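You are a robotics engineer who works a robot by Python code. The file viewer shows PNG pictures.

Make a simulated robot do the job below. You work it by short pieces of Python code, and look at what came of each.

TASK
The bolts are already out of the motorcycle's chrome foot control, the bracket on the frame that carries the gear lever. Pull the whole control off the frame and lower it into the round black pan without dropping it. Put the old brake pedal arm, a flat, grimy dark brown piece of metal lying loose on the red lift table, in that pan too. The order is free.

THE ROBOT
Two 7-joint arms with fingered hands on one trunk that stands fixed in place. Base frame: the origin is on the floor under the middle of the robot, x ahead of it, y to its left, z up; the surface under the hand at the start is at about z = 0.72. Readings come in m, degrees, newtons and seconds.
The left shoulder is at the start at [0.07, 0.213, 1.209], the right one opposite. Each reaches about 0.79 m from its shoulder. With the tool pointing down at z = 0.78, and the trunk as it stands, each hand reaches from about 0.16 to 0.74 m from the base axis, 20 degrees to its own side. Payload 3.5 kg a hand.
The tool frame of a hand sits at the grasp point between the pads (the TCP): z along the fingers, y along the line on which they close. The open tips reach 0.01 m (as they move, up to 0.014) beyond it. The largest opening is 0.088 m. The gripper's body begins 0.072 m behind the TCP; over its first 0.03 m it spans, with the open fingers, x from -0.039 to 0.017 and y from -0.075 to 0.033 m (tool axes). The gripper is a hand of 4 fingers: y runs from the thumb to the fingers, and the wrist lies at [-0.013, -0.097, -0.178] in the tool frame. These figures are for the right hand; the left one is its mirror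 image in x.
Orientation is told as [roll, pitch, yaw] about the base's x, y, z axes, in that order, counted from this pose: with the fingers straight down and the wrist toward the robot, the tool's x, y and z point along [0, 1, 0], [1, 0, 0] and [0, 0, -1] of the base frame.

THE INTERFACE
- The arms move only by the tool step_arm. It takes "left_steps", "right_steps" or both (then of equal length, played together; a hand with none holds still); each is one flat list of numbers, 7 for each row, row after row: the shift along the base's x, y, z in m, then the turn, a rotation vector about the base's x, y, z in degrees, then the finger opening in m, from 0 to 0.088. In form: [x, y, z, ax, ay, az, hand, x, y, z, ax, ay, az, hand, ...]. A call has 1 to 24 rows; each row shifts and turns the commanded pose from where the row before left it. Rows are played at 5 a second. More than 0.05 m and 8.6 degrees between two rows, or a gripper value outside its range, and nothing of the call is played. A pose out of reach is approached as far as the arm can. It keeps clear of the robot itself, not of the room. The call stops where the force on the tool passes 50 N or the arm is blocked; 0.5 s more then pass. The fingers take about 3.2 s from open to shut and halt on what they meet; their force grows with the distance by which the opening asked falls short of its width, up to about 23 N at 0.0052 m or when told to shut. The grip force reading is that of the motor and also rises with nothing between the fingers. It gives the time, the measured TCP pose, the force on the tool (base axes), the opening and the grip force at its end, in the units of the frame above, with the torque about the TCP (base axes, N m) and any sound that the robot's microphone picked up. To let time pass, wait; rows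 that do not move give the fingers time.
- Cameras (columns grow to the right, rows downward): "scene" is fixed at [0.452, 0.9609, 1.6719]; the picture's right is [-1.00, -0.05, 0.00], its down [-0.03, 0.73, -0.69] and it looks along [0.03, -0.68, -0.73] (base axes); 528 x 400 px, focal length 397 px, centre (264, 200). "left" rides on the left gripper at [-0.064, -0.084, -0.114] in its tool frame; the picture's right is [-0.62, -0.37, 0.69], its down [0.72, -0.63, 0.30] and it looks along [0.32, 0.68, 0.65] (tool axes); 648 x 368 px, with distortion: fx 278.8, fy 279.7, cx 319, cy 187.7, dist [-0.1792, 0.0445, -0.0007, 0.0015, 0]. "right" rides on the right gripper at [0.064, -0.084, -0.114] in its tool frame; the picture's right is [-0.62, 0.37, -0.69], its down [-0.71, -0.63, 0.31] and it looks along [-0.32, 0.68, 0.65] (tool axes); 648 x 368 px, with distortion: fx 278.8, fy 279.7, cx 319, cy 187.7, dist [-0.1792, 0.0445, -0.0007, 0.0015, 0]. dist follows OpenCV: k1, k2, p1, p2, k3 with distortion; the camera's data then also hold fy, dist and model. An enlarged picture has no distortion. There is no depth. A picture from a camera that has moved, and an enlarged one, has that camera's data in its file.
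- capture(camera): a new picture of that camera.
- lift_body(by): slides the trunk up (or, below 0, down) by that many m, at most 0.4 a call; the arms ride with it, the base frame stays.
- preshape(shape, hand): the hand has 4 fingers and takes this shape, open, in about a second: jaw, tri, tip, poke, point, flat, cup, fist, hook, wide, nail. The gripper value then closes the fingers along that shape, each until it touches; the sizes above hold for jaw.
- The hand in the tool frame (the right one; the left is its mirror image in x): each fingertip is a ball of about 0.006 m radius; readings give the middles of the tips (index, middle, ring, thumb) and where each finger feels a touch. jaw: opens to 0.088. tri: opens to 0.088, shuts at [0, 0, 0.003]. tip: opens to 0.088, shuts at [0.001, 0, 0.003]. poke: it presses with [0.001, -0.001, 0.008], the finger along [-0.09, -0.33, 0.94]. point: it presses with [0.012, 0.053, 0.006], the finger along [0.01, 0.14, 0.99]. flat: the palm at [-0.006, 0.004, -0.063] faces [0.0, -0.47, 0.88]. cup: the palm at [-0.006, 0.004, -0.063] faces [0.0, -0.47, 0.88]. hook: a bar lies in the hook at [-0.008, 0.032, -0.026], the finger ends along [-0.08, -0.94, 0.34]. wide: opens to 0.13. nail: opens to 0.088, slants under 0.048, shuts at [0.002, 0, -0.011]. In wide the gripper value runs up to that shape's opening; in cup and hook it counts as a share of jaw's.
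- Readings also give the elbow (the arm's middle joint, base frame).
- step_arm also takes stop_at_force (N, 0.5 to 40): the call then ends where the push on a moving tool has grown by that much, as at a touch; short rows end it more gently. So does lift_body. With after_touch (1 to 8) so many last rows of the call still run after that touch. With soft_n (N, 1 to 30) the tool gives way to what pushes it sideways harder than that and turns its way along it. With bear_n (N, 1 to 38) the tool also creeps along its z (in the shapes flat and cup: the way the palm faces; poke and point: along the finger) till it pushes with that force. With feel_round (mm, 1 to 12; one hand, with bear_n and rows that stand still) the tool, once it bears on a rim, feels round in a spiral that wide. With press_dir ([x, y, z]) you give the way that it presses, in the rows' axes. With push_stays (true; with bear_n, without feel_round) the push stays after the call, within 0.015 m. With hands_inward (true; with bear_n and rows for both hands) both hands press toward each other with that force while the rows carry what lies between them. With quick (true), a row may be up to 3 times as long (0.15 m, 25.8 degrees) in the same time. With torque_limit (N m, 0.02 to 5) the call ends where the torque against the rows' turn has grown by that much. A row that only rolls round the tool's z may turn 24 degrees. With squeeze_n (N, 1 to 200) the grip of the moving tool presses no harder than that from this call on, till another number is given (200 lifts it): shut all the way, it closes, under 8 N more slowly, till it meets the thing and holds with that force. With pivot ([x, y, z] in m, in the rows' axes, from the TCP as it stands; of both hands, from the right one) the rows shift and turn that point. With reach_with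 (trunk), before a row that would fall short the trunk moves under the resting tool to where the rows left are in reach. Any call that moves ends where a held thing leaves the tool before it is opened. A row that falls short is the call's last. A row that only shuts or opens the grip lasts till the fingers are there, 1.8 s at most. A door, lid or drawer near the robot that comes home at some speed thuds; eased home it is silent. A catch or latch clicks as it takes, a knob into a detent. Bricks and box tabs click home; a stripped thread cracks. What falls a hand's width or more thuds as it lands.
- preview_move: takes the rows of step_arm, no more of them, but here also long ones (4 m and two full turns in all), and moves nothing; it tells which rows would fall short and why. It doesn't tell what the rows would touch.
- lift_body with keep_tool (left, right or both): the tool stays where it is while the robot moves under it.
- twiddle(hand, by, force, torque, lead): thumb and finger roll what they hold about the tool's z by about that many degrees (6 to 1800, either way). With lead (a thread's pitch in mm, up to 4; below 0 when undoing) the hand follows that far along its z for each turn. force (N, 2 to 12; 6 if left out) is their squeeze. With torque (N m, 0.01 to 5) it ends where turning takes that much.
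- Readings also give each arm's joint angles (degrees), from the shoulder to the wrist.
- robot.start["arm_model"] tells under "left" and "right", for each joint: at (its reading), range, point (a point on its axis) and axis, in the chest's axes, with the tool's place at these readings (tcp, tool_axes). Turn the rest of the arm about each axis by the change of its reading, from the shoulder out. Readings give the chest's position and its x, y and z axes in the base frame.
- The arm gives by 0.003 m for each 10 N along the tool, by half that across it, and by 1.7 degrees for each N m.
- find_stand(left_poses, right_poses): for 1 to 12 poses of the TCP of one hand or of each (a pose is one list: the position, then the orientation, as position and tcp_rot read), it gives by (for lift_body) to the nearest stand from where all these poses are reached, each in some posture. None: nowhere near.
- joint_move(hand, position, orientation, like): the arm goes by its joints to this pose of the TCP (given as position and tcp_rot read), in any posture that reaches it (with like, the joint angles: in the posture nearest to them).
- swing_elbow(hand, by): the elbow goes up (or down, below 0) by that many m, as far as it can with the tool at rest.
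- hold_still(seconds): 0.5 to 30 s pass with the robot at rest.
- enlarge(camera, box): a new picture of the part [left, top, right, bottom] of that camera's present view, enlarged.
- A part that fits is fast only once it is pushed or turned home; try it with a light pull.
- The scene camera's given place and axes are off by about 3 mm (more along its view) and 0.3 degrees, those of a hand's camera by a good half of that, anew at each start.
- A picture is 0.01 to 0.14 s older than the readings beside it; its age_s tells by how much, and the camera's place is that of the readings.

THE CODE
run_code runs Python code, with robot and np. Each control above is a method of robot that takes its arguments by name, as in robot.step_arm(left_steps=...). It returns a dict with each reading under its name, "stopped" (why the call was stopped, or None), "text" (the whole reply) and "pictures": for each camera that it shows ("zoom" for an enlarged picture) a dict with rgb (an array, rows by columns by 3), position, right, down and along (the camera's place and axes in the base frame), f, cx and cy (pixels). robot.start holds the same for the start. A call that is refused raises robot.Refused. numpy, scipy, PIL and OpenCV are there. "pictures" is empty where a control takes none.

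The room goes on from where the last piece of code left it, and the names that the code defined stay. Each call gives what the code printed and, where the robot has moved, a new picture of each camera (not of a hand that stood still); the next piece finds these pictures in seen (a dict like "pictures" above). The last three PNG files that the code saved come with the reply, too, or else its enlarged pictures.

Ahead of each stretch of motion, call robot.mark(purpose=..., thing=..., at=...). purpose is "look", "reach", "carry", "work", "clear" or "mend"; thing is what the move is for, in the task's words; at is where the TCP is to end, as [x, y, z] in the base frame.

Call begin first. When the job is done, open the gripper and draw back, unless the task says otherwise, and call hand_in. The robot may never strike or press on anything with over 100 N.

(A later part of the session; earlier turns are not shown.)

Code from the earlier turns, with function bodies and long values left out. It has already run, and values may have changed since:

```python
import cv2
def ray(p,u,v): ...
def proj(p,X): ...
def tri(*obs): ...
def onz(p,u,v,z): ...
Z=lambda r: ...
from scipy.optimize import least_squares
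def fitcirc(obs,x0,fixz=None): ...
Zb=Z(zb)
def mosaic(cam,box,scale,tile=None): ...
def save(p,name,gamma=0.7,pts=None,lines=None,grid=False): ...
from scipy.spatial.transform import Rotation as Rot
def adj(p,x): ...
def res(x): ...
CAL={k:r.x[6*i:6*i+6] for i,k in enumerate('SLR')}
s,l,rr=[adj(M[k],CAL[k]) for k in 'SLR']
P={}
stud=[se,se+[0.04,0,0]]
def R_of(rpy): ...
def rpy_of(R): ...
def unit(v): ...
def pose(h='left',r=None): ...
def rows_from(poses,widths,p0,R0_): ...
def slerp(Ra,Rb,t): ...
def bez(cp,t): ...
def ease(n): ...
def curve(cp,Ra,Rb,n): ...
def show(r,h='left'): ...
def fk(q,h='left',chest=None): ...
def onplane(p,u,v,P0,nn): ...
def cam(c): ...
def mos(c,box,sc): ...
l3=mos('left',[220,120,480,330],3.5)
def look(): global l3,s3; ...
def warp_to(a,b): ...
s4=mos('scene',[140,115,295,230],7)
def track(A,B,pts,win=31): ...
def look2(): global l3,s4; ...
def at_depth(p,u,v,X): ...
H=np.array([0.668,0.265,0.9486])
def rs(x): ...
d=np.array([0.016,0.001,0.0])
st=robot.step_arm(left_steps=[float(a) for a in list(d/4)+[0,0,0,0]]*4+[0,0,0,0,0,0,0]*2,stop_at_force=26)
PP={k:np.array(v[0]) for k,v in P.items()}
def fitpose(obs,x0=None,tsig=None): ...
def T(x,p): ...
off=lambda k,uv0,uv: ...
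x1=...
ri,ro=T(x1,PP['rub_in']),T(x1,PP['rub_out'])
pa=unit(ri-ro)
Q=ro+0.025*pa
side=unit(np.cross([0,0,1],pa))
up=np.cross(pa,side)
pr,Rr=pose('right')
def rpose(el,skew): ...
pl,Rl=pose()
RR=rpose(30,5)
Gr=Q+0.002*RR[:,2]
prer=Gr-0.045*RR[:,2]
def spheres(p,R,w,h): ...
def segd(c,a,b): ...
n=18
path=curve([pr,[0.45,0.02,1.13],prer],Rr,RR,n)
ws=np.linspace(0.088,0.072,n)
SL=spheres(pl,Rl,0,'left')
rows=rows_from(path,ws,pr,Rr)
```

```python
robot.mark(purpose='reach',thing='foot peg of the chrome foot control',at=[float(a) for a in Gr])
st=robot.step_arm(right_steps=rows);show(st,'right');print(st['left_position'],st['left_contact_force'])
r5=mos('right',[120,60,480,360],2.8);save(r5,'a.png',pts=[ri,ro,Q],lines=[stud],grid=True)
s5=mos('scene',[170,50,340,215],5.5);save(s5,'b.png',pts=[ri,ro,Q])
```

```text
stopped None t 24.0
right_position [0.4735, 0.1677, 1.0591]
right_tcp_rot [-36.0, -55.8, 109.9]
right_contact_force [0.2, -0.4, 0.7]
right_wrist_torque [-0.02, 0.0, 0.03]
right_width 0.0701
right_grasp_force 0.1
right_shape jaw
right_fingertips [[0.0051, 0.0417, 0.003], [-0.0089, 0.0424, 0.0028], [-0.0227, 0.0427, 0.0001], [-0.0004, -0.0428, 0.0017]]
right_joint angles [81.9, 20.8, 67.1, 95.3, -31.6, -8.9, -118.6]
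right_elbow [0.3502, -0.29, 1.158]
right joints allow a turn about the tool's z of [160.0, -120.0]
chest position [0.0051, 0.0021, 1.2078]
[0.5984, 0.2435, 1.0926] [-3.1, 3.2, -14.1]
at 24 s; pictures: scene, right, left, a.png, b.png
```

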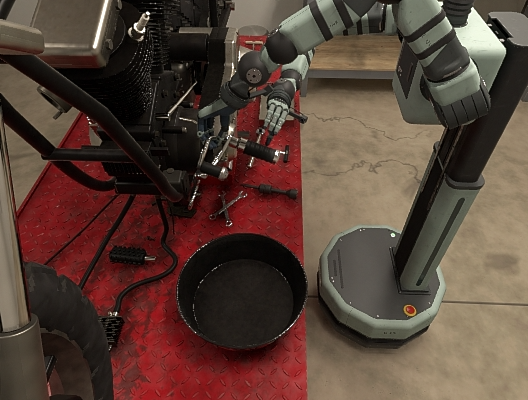

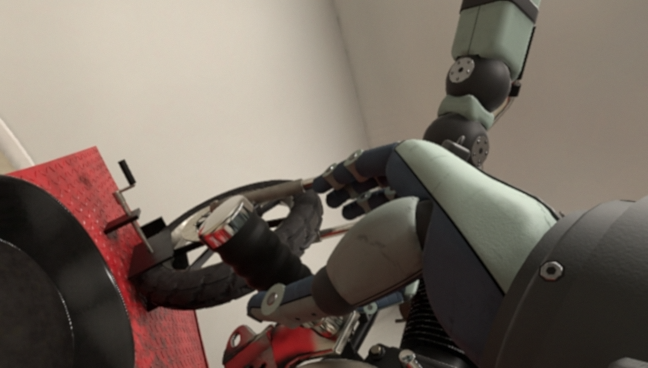

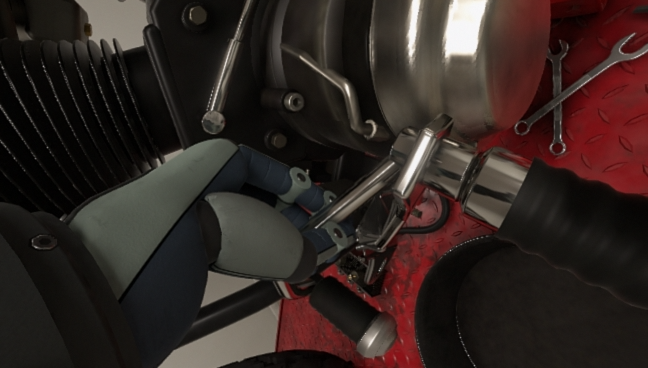

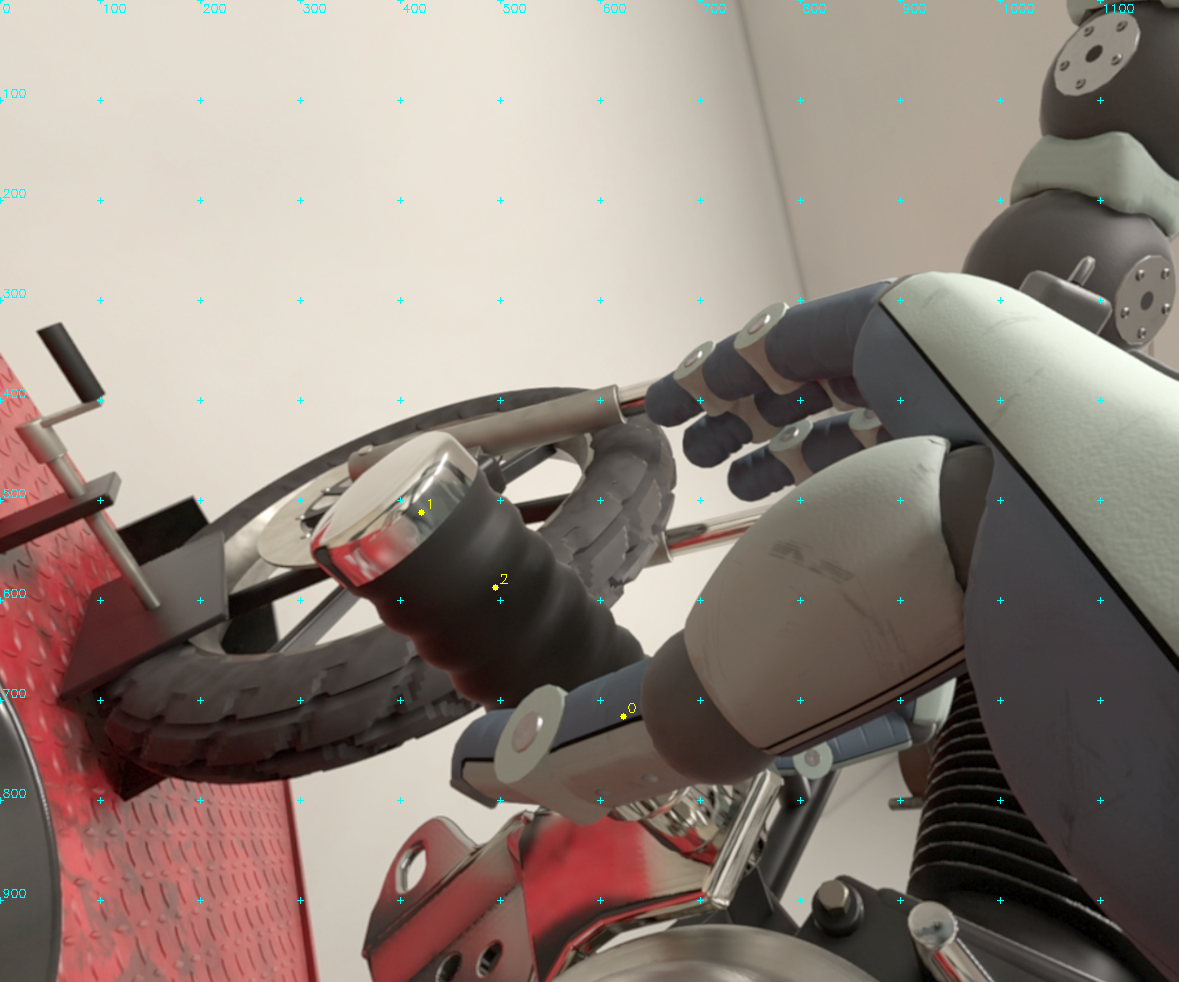

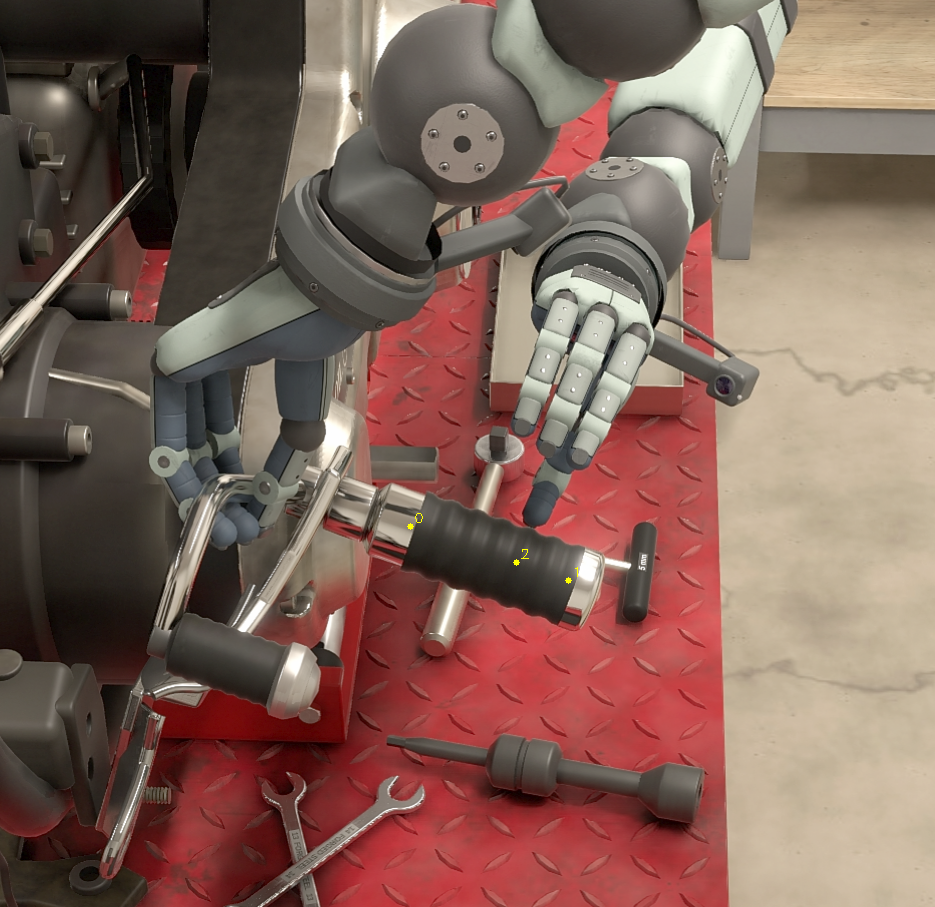

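```python
ro2=tri((r5,424,527),(s5,574,586));print(ro2,ro)
Q2=ro2[0]+0.025*pa;Gr=Q2+0.003*RR[:,2]
p,R=pose('right')
st=robot.step_arm(right_steps=rows_from(curve([p,Gr],R,RR,5),[0.07,0.068,0.064,0.058,0.052],p,R));print(st['stopped'],st['right_contact_force'],st['right_position'],Gr)
st=robot.step_arm(right_steps=[0,0,0,0,0,0,0]*3);show(st,'right');show(st)
r5=mos('right',[120,60,480,360],2.8);save(r5,'a.png')
s5=mos('scene',[150,80,320,225],5.5);save(s5,'b.png')
```

```text
(array([0.4623, 0.2045, 1.0318]), [0.003, 0.003]) [0.4624 0.206  1.0341]
None [0.1, -0.9, -0.3] [0.4857, 0.2021, 1.0397] [0.487  0.2042 1.0378]
stopped None t 28.4
right_position [0.4865, 0.2045, 1.0388]
right_tcp_rot [-36.9, -55.8, 110.7]
right_contact_force [0.7, 1.3, 0.5]
right_mean force [-0.04, 0.64, -0.01]
right_wrist_torque [-0.09, -0.03, 0.03]
right_width 0.0272
right_grasp_force 22.8
right_shape jaw
right_fingertips [[0.005, 0.0211, 0.0029], [-0.0088, 0.0205, 0.0025], [-0.0232, 0.0221, -0.0002], [-0.0002, -0.0218, 0.0017]]
right_touch [[0.0051, 0.0184, 0.0025], [-0.0091, 0.018, 0.003], [-0.024, 0.0174, 0.0001], [0.0003, -0.0193, 0.0027]]
right_joint angles [78.0, 12.8, 67.5, 84.3, -32.8, -11.1, -118.0]
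right_elbow [0.3548, -0.2505, 1.1386]
right joints allow a turn about the tool's z of [150.0, -120.0]
chest position [0.0042, 0.003, 1.21]
stopped None t 28.4
left_position [0.5983, 0.2437, 1.0927]
left_tcp_rot [21.0, 5.2, -20.1]
left_contact_force [-1.6, 2.8, -13.8]
left_mean force [-3.54, 2.67, -13.05]
left_wrist_torque [0.04, 0.07, -0.09]
left_width 0.0
left_grasp_force 23.2
left_shape jaw
left_fingertips [[-0.0055, 0.0062, 0.0026], [0.0077, -0.0031, 0.0012], [0.0221, -0.0004, -0.0013], [-0.0052, -0.0013, 0.0017]]
left_touch [[-0.0059, 0.0092, -0.009], [0.0059, 0.0078, -0.0095], [0.0247, 0.0066, -0.0133], [-0.0049, 0.0003, -0.0044]]
left_joint angles [146.9, -4.3, -5.3, 97.1, -1.3, -12.9, -27.3]
left_elbow [0.2567, 0.1939, 1.4415]
chest position [0.0042, 0.003, 1.21]
at 28 s; pictures: scene, right, a.png, b.png
```

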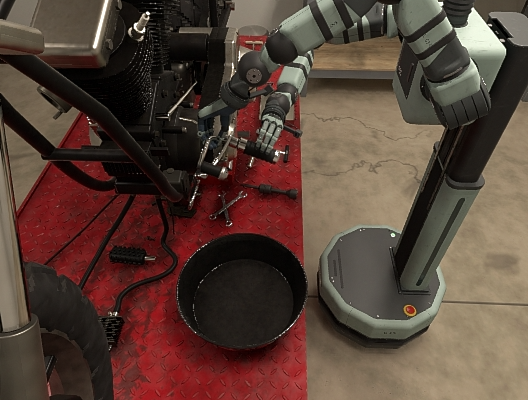

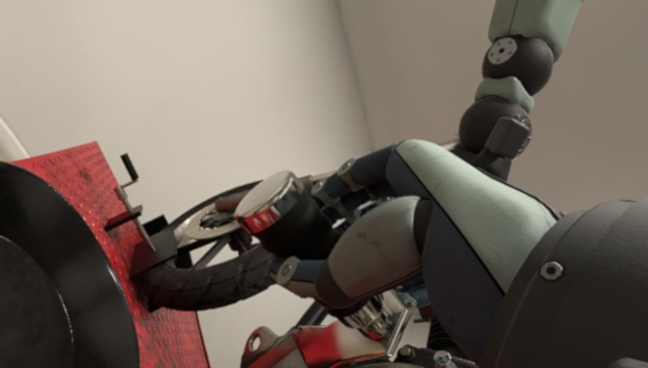

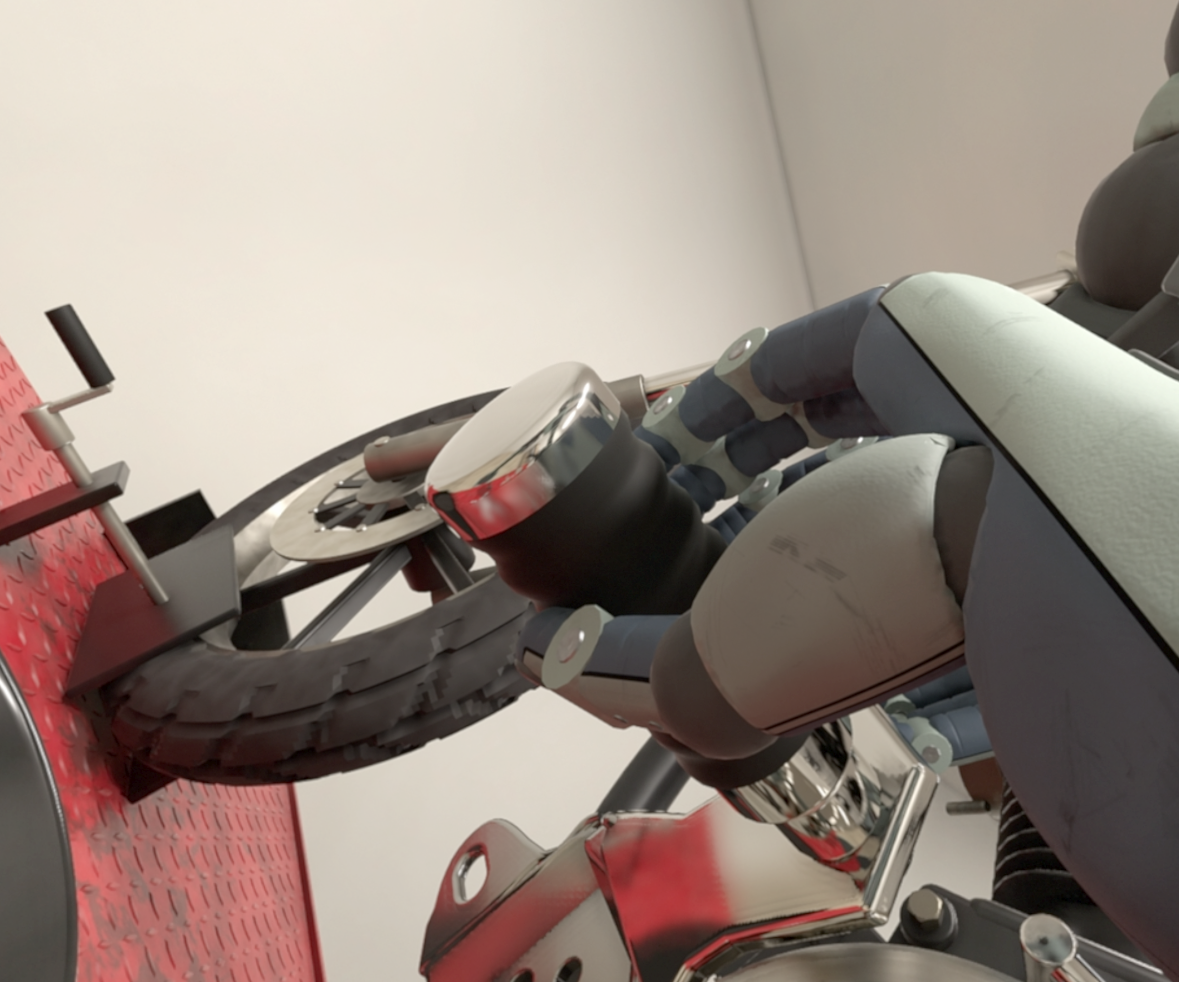

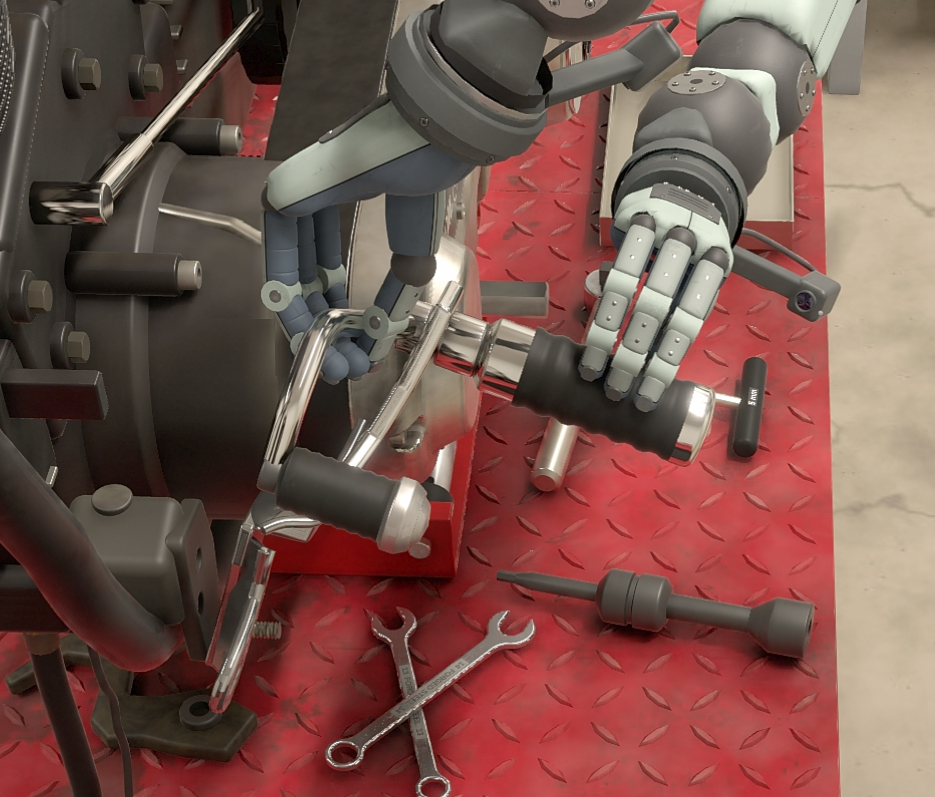

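```python
pl,Rl=pose()
robot.mark(purpose='work',thing='chrome foot control',at=[float(a) for a in pl+[-0.06,0,0.003]])
def both(st):
    print(st['stopped'],st['time_s'],[ (k,st[k]) for k in st if 'sound' in k])
    for h in ('left','right'): print(h,st[h+'_position'],st[h+'_tcp_rot'],'F',st[h+'_contact_force'],st.get(h+'_mean force'),'T',st[h+'_wrist_torque'],st[h+'_width'],st.get(h+'_touch'))
z7_=[0,0,0,0,0,0,0]
st=robot.step_arm(left_steps=[-0.0015,0,0.0005,0,0,0,0]*2+[-0.003,0,0,0,0,0,0]*3+z7_*2,right_steps=[0,0,0.0025,0,0,0,0]*2+[-0.003,0,0.0005,0,0,0,0]*3+z7_*2,stop_at_force=15);both(st)
def look3():
    global s4,l3
    s4=mos('scene',[150,100,330,235],6)
    l3=mos('left',[220,100,480,330],3.2);save(l3,'a.png');save(s4,'b.png',grid=True)
look3()
```

```text
None 30.0 []
left [0.5941, 0.2452, 1.0945] [21.1, 5.1, -20.1] F [9.4, 2.6, -13.1] [9.19, 2.91, -13.36] T [0.08, 0.17, -0.02] 0.0 [[-0.0063, 0.0126, -0.0088], [0.0095, 0.0102, -0.0114], [0.025, 0.0084, -0.0135], [-0.0042, 0.0023, -0.0044]]
right [0.4833, 0.2038, 1.0384] [-36.3, -55.7, 109.8] F [5.5, 2.7, -12.0] [5.75, 3.88, -11.18] T [-0.08, -0.02, 0.03] 0.0233 [[0.0051, 0.0149, 0.0028], [-0.0096, 0.0158, 0.0031], [-0.0228, 0.0166, 0.0005], [0.001, -0.0214, 0.0034]]
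at 30 s; pictures: scene, right, left, a.png, b.png
```

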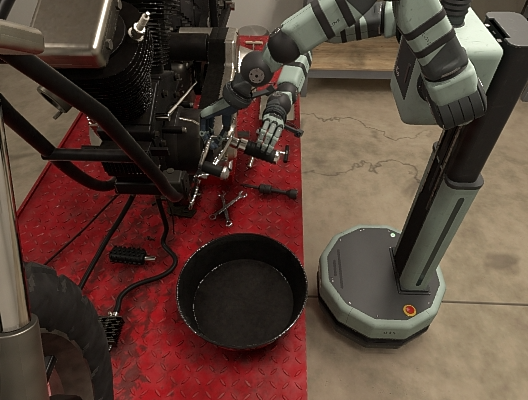

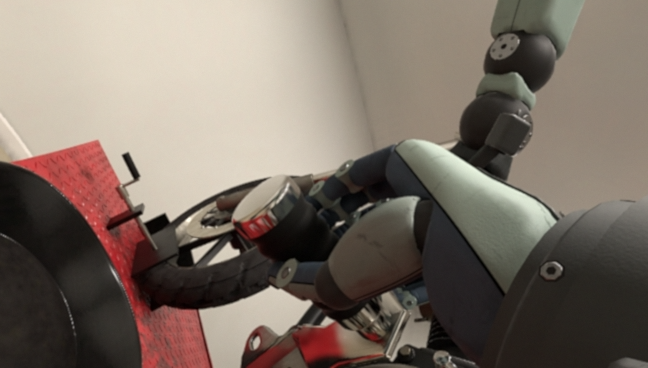

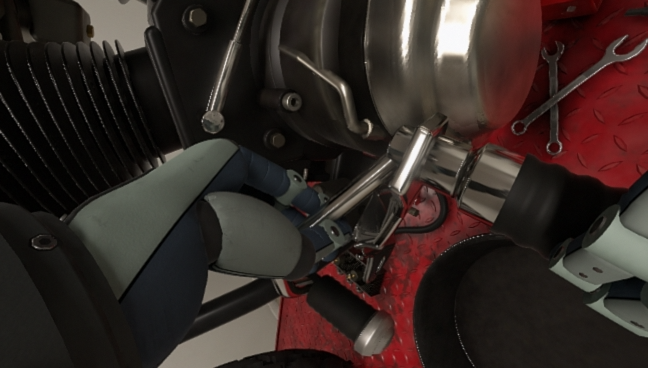

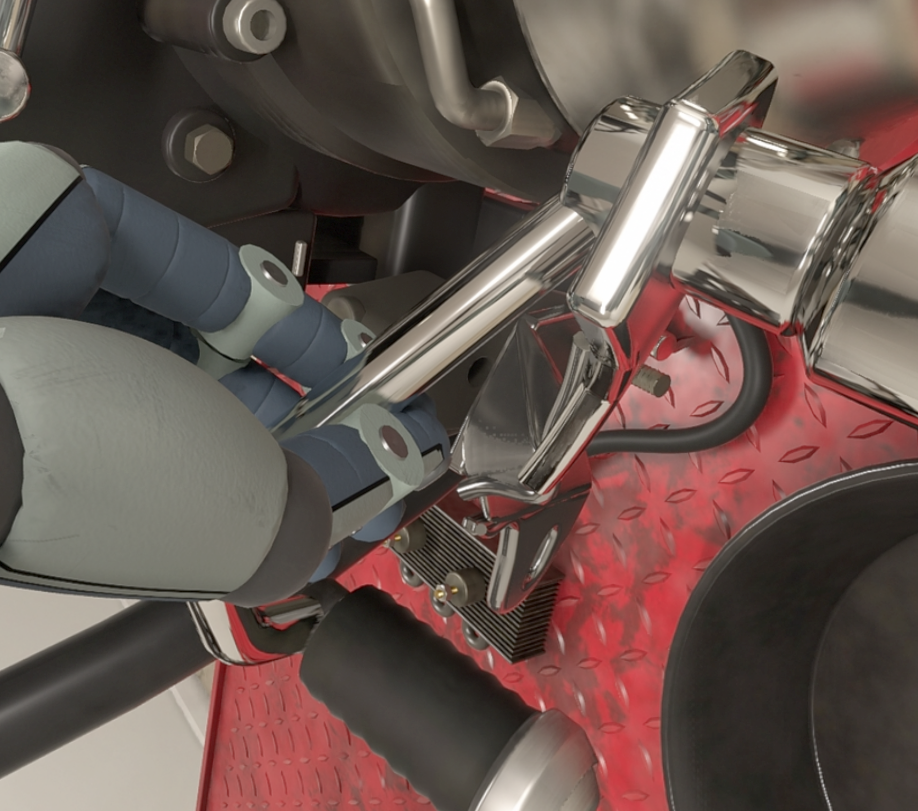

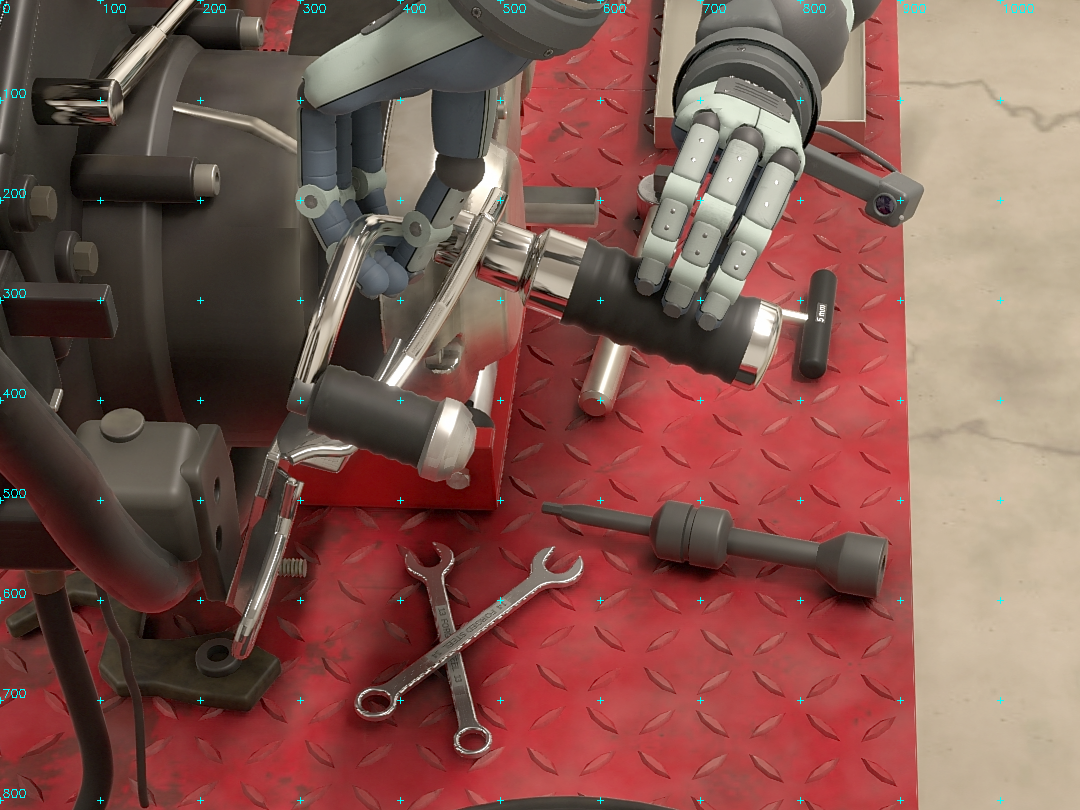

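```python
def wrench(st,Hh=None):
    Hh=H if Hh is None else Hh
    F=np.zeros(3);Mm=np.zeros(3)
    for h in ('left','right'):
        f=-np.array(st.get(h+'_mean force',st[h+'_contact_force']));F+=f
        Mm+=np.cross(np.array(st[h+'_position'])-Hh,f)-np.array(st[h+'_wrist_torque'])
    print('net F',F.round(1),'M',Mm.round(2));return F,Mm
wrench(st)
tp2=[(975,325),(745,235),(395,435),(420,465),(402,505),(350,640),(348,590),(700,215),(575,290)]
X2=np.array([at_depth(s,*q,x) for q,x in zip(tp2,[PP['cap'],PP['rub_in']+[0,.012,.012],PP['blk_top'],[0.635,0.30,1.02],[0.64,0.31,1.01],PP['tip'],[0.672,0.29,0.955],[0.545,0.205,1.065],PP['arm_j2']])])
def match(A,B,q,guess,h=22,sr=14):
    g=lambda x:cv2.GaussianBlur(cv2.cvtColor(x,cv2.COLOR_RGB2GRAY),(0,0),1).astype(np.float32)
    t=g(A)[q[1]-h:q[1]+h+1,q[0]-h:q[0]+h+1];u,v=np.round(guess).astype(int)
    m=cv2.matchTemplate(g(B)[v-h-sr:v+h+sr+1,u-h-sr:u+h+sr+1],t,cv2.TM_CCOEFF_NORMED)
    m2=cv2.resize(m,None,fx=8,fy=8,interpolation=cv2.INTER_CUBIC);j,i=np.unravel_index(m2.argmax(),m2.shape)
    return np.array([u-sr+(i+.5)/8-.5,v-sr+(j+.5)/8-.5]),m2.max()
def autopose(img,xg):
    B=warp_to(img,s);G=proj(s,T(xg,X2));ms=[match(s['rgb'],B,q,g) for q,g in zip(tp2,G)]
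    U=np.array([m[0] for m in ms]);w=np.array([m[1]>0.6 for m in ms])[:,None]
    r=least_squares(lambda x:np.r_[((proj(s,T(x,X2))-U)*w).ravel(),x[4:]/0.0005],xg,loss='soft_l1',x_scale=0.01)
    print('rot',np.degrees(r.x[:3]).round(2),'t',r.x[3:],'score',np.round([m[1] for m in ms],2),'res',np.abs(r.fun).max().round(1));return r.x
x2=autopose(s5,x1);x3=autopose(s4,x1)
r6=mos('right',[225,300,425,368],5);save(r6,'a.png',gamma=0.6,lines=[stud])
```

```text
net F [-14.9  -6.8  24.5] M [-0.18  1.05  0.39]
rot [-1.33  2.08  1.38] t [0.0014 0.     0.0002] score [0.88 0.79 0.92 0.95 0.97 0.95 0.94 0.72 0.93] res 2.0
rot [-1.43  1.87  1.54] t [ 0.0005  0.0002 -0.0002] score [0.91 0.81 0.93 0.94 0.97 0.97 0.96 0.77 0.94] res 2.0
at 30 s; pictures: a.png
```

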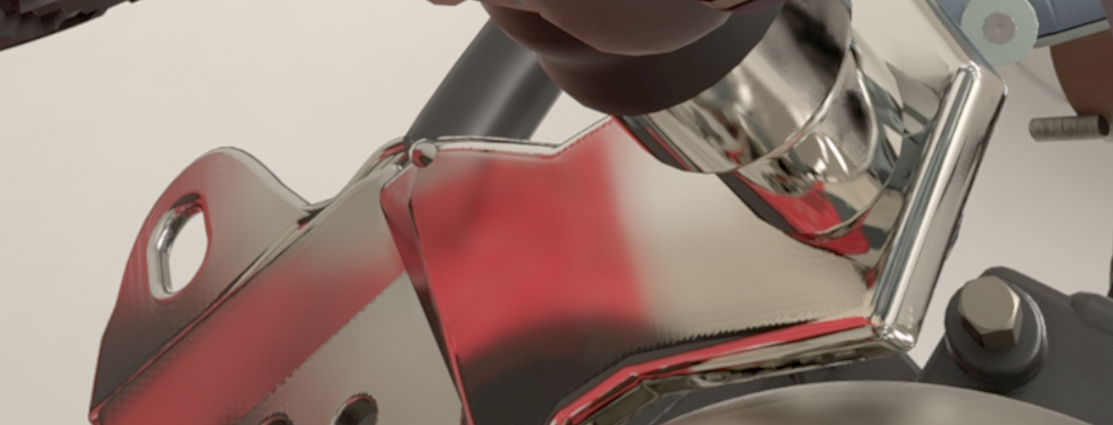

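```python
def two(dl,dr,n=3,rl=(0,0,0),rr_=(0,0,0),hold=2,**k):
    global st
    f=lambda d,r:[float(a) for a in list(np.array(d)/n)+list(np.array(r)/n)+[0]]*n+z7_*hold
    st=robot.step_arm(left_steps=f(dl,rl),right_steps=f(dr,rr_),**k);both(st);wrench(st)
two([0.001,0.003,-0.005],[-0.002,0.007,0.0],stop_at_force=22)
look3();x4=autopose(s4,x3)
```

```text
None 31.2 []
left [0.593, 0.245, 1.0918] [21.2, 4.8, -20.1] F [5.4, 2.5, -8.3] [5.86, 2.69, -7.78] T [-0.03, 0.13, -0.03] 0.0 [[-0.0061, 0.0114, -0.0092], [0.0102, 0.0104, -0.0114], [0.0237, 0.0102, -0.0148], [-0.0041, 0.0023, -0.0046]]
right [0.4817, 0.2063, 1.0391] [-36.3, -55.6, 109.6] F [7.9, -1.2, -11.8] [7.45, -0.7, -12.5] T [-0.06, 0.01, -0.03] 0.023 [[0.0044, 0.0141, 0.0027], [-0.0097, 0.0129, 0.0032], [-0.023, 0.0145, -0.0009], [-0.0005, -0.0215, 0.0026]]
net F [-13.3  -2.   20.3] M [-0.48  1.26 -0.42]
rot [-1.42  1.54  0.77] t [0.0007 0.     0.0001] score [0.9  0.8  0.95 0.95 0.98 0.97 0.95 0.77 0.94] res 1.9
at 31 s; pictures: scene, right, a.png, b.png
```

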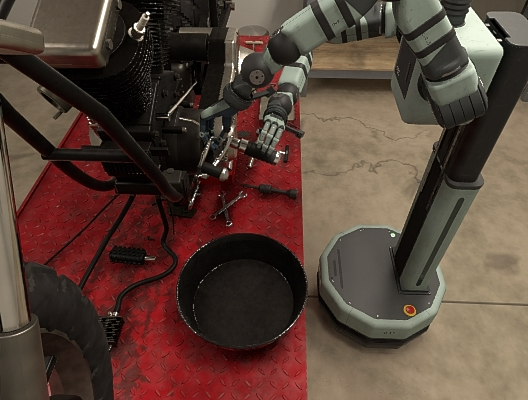

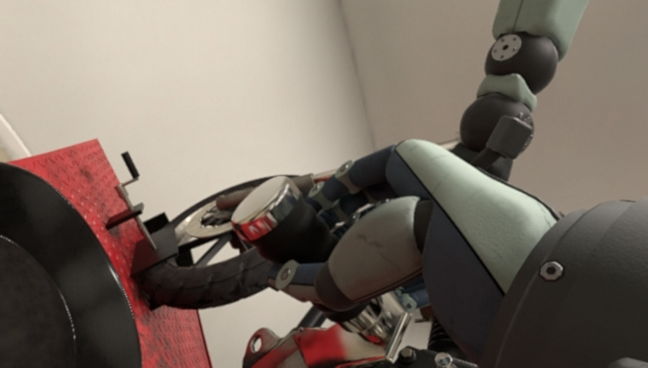

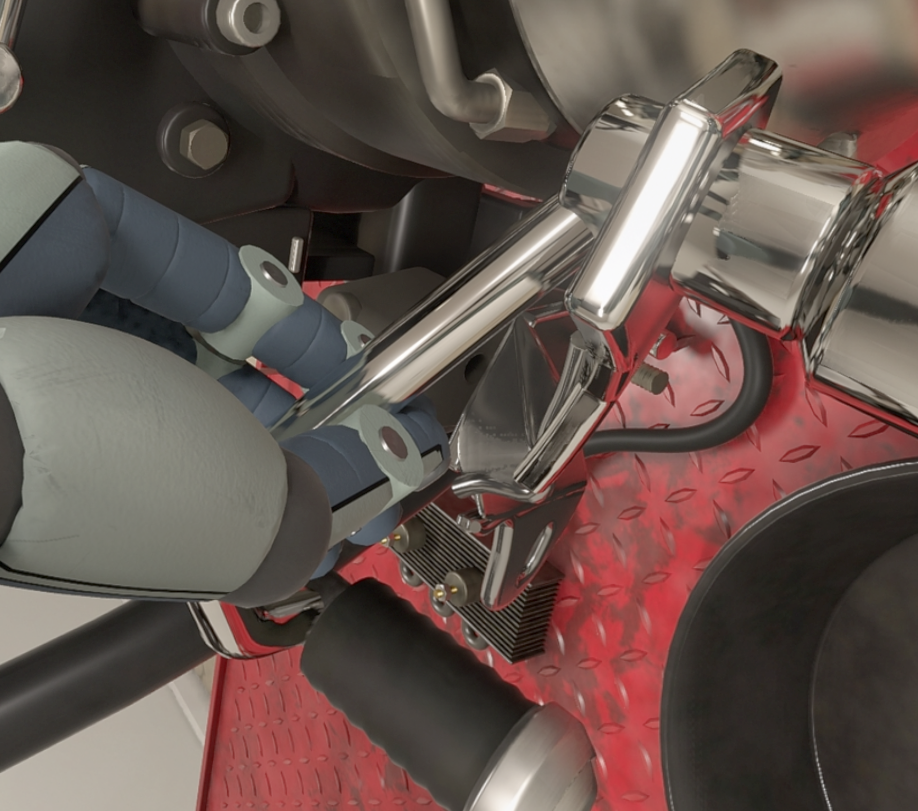

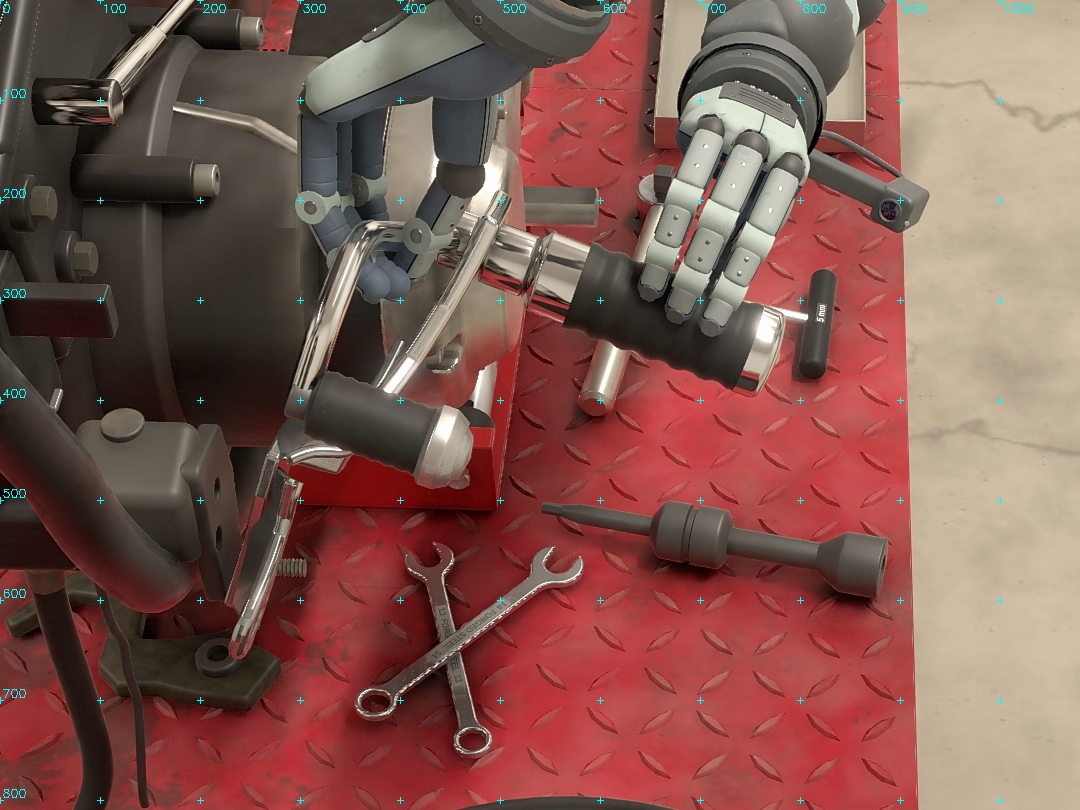

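```python
def rock(rv,dl=(0,0,0),dr=(0,0,0),n=5,c=None,**k):
    c=H if c is None else c
    Rw=Rot.from_rotvec(np.radians(rv));pl,_=pose();pr,_=pose('right')
    two(c+Rw.apply(pl-c)-pl+dl,c+Rw.apply(pr-c)-pr+dr,n=n,rl=rv,rr_=rv,**k)
rock(7*unit([-0.25,0.88,0.4]),[0.004,0.001,-0.001],[0.003,0,-0.003],stop_at_force=18)
look3();x5=autopose(s4,x4+np.r_[np.radians(6.5*unit([-0.25,0.88,0.4])),0,0,0])
```

```text
None 33.0 []
left [0.6074, 0.246, 1.0977] [17.3, 10.3, -17.7] F [-1.8, -0.1, -2.9] [-1.96, 0.26, -4.31] T [0.0, 0.1, -0.1] 0.0 [[-0.0058, 0.0105, -0.0091], [0.0104, 0.0085, -0.012], [0.0255, 0.0104, -0.0142], [-0.004, 0.0024, -0.0057]]
right [0.4932, 0.2022, 1.0616] [-25.7, -56.0, 104.0] F [0.8, -1.4, -6.1] [2.02, -0.28, -6.45] T [-0.07, 0.05, -0.04] 0.024 [[0.0053, 0.0147, 0.0028], [-0.0087, 0.0146, 0.002], [-0.0236, 0.0156, 0.0003], [0.0013, -0.0214, 0.0037]]
net F [-0.1  0.  10.8] M [-0.41  1.3   0.02]
rot [-3.78  6.33  3.82] t [-0.002  -0.0011  0.0017] score [0.4  0.57 0.76 0.79 0.72 0.66 0.86 0.52 0.83] res 16.4
at 33 s; pictures: scene, right, left, a.png, b.png
```

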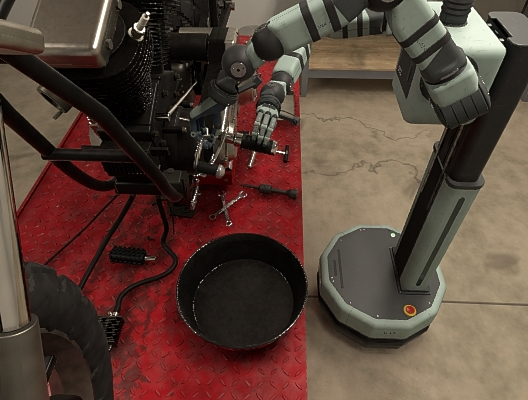

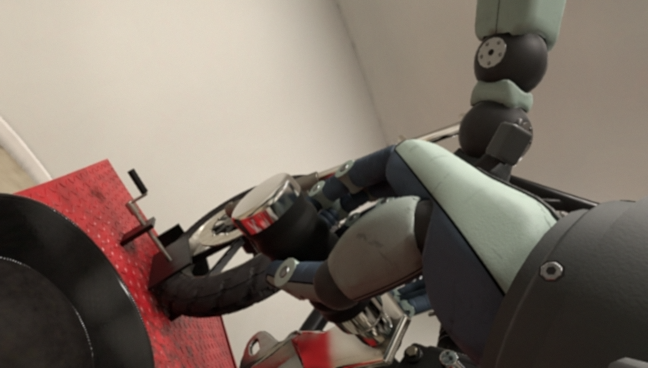

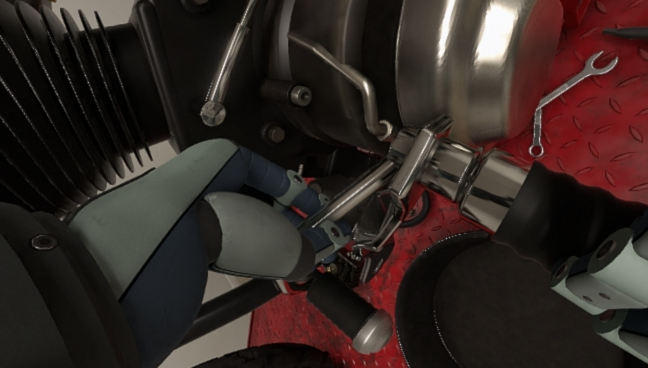

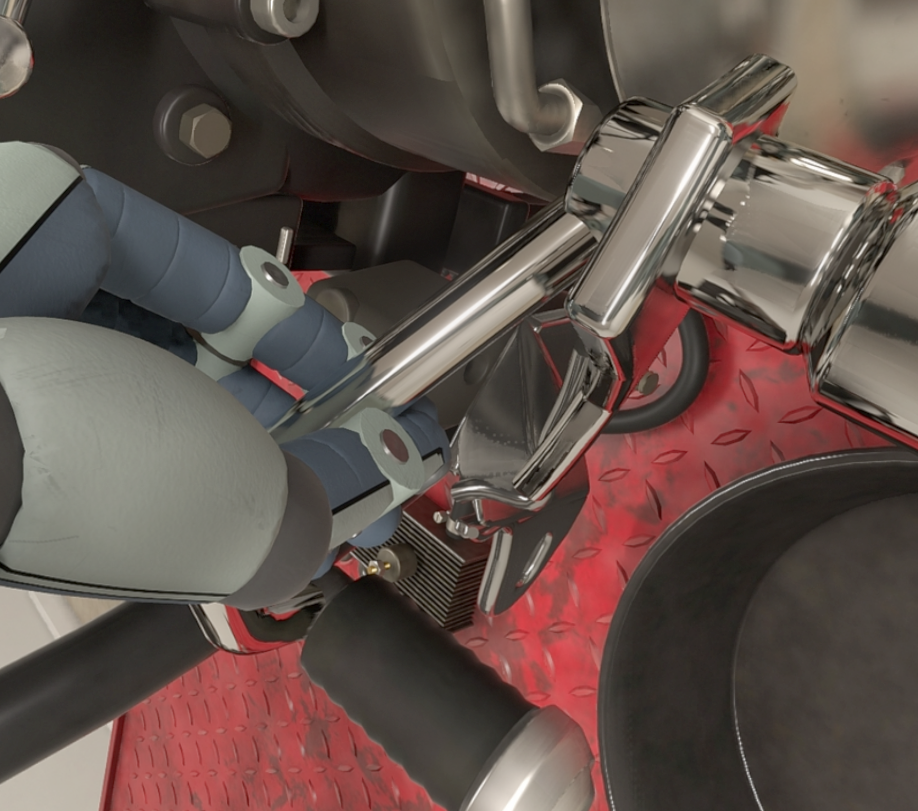

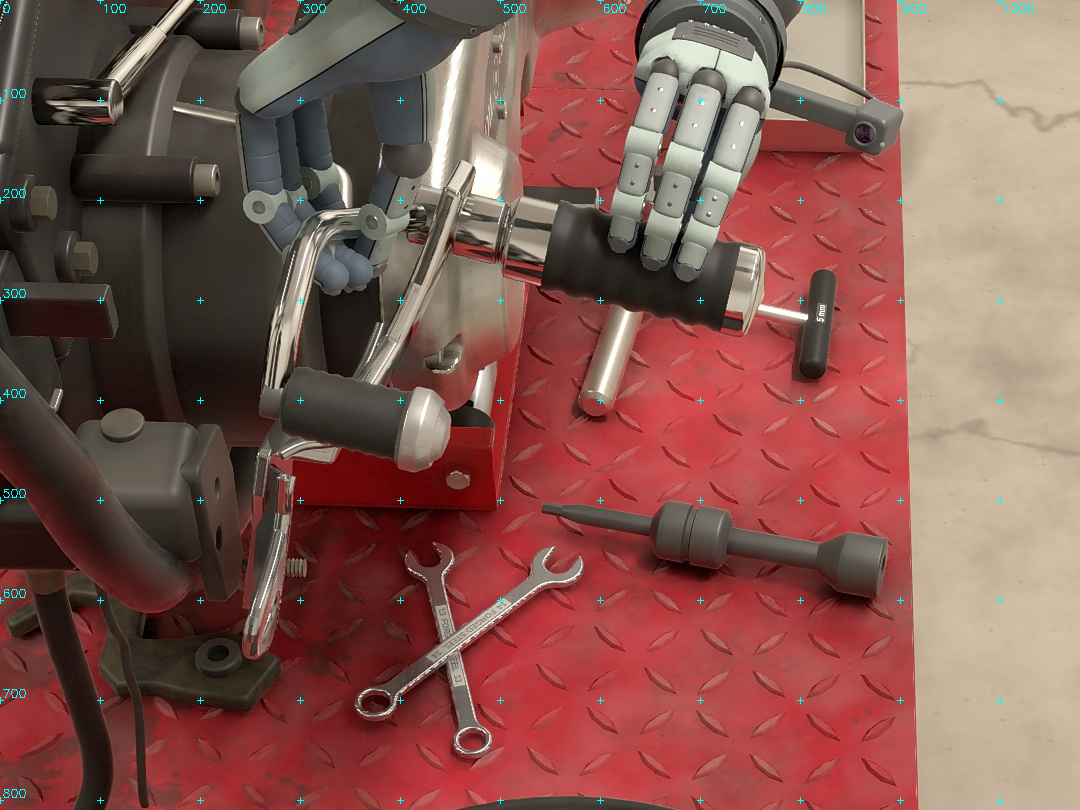

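```python
two([-0.045,0,0.001],[-0.044,0,0.0],n=8,stop_at_force=9)
look3()
```

```text
None 36.2 []
left [0.564, 0.2443, 1.101] [17.4, 10.3, -17.6] F [1.2, 1.5, -7.7] [0.39, 1.07, -7.95] T [0.05, 0.06, -0.07] 0.0 [[-0.0061, 0.0102, -0.0093], [0.0109, 0.0106, -0.012], [0.0239, 0.0111, -0.0145], [-0.0038, 0.0027, -0.0063]]
right [0.4481, 0.2042, 1.0642] [-25.8, -56.0, 104.1] F [-0.6, -1.4, -6.1] [-0.64, -0.99, -5.93] T [-0.04, 0.05, -0.05] 0.0236 [[0.004, 0.0157, 0.0025], [-0.0084, 0.0149, 0.0028], [-0.0235, 0.0138, -0.0004], [0.0016, -0.0208, 0.0026]]
net F [ 0.2 -0.1 13.9] M [-0.49  2.04  0.04]
at 36 s; pictures: scene, right, left, a.png, b.png
```

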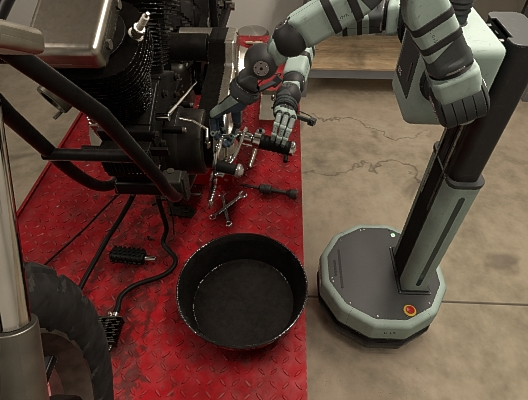

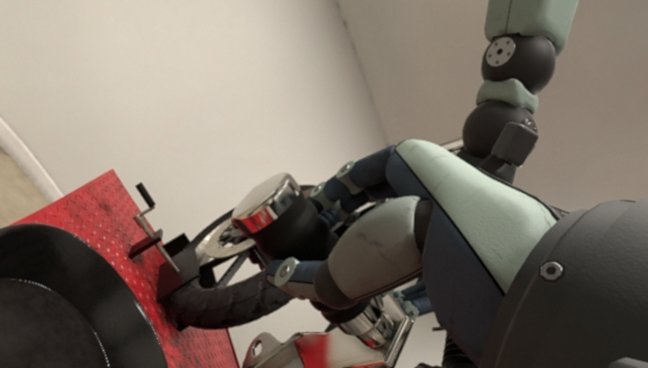

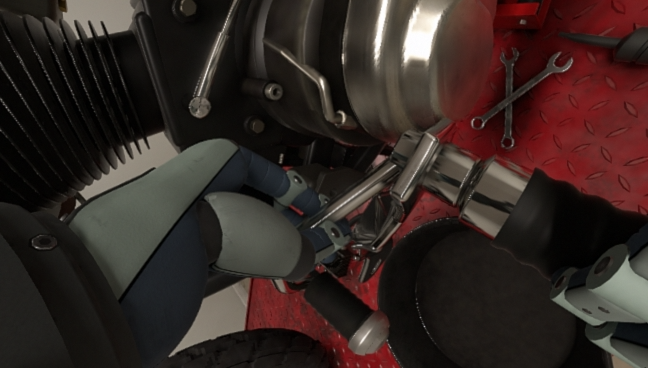

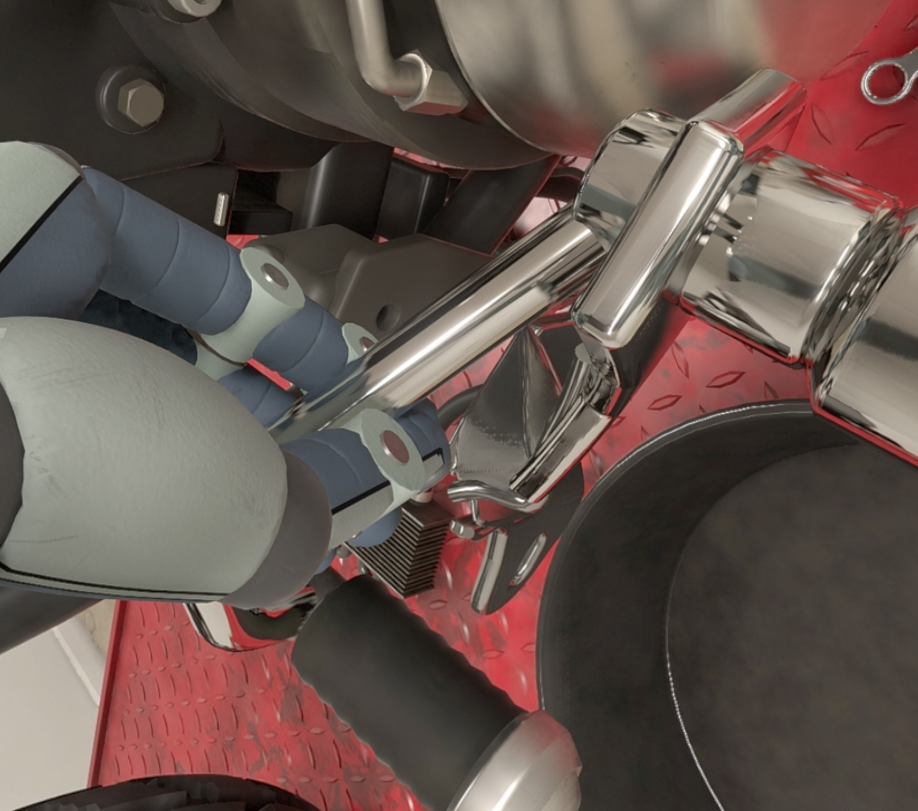

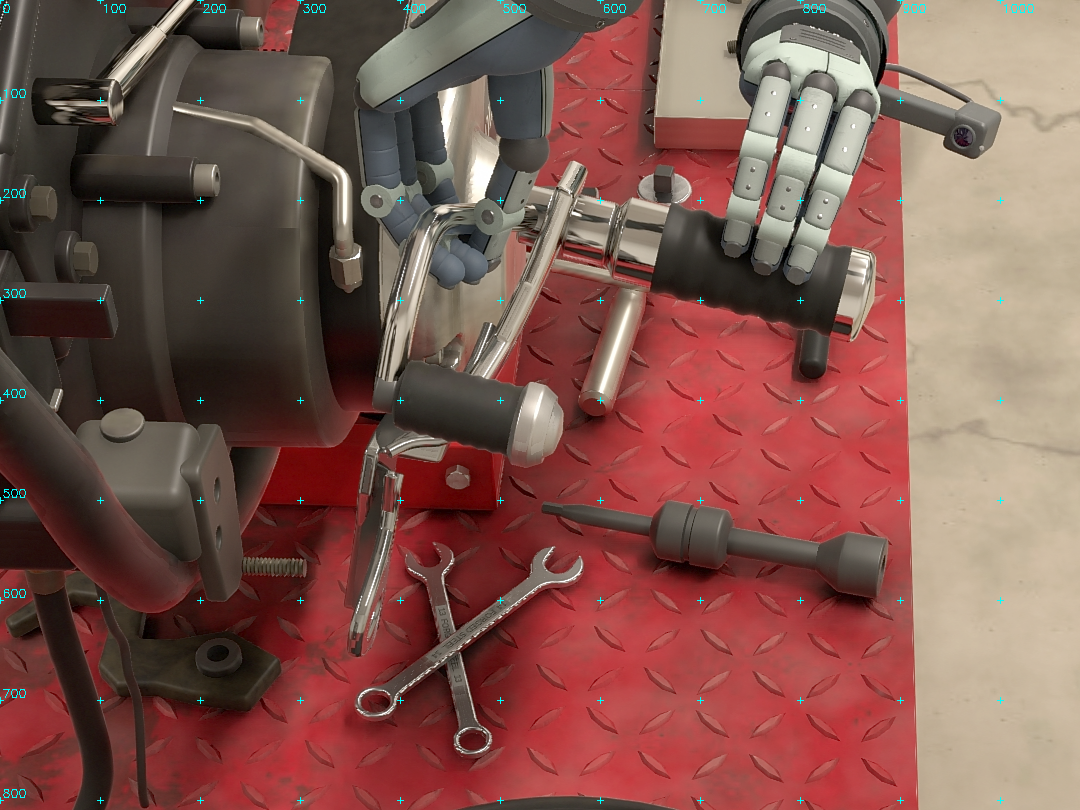

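```python
def tobody(c,x):
    q=dict(c);Ri=Rot.from_rotvec(x[:3]).inv()
    q['position']=H+Ri.apply(c['position']-H-x[3:])
    for k in ('right','down','along'): q[k]=Ri.apply(c[k])
    return q
r7=mos('right',[215,150,440,368],3.5)
x6=fitpose([(s4,'rub_in',(662,248)),(s4,'rub_out',(840,291)),(s4,'piv_back',(578,163)),(s4,'blk_top',(371,448)),(s4,'tip',(357,653)),(l3,'piv_back',(700,122)),(l3,'piv_front',(603,312))],x0=x5+[0,0,0,-0.045,0,0])
a0=unit(PP['rub_in']-PP['rub_out']);Hs=np.array([0.667,0.265,0.9486])
zb_=adj(Zb,CAL['L']);print('stud@plate',proj(zb_,[Hs,Hs-[0.005,0,0]]))
print('rear bottom',onplane(zb_,304,203,Hs,a0),onplane(zb_,235,244,Hs,a0),tri((zb_,304,203),(rr,597,513)))
rb=tobody(r6,x3)
print('front bottom',tri((rb,95,415),(s,342,600)),onplane(rb,95,415,Hs,a0))
for uv in [(105,330),(130,240),(160,182),(222,148),(260,165)]: print(onplane(rb,*uv,PP['tip'],a0))
save(r7,'a.png',pts=T(x6,list(PP.values())),grid=True)
```

```text
rot [2.1762 9.0967 3.7028] t [-0.051   0.0137  0.0091] res [-1.7 -1.  -0.5 -1.1 -1.3  0.1  0.5  0.4 -0.7 -0.2  2.3 -0.3 -0.3  1.8]
stud@plate [[255.0938 200.5535]
 [270.3432 210.3395]]
rear bottom [0.6727 0.2569 0.9302] [0.6719 0.2726 0.9387] (array([0.6753, 0.2467, 0.9123]), [0.0126, 0.0126])
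front bottom (array([0.6634, 0.3042, 0.9582]), [0.0068, 0.0068]) [0.674  0.3199 0.9519]
[0.6618 0.3256 0.9602]
[0.66   0.3408 0.9711]
[0.6571 0.3475 0.9814]
[0.6503 0.3388 0.996 ]
[0.6462 0.3244 1.0011]
at 36 s; pictures: a.png
```

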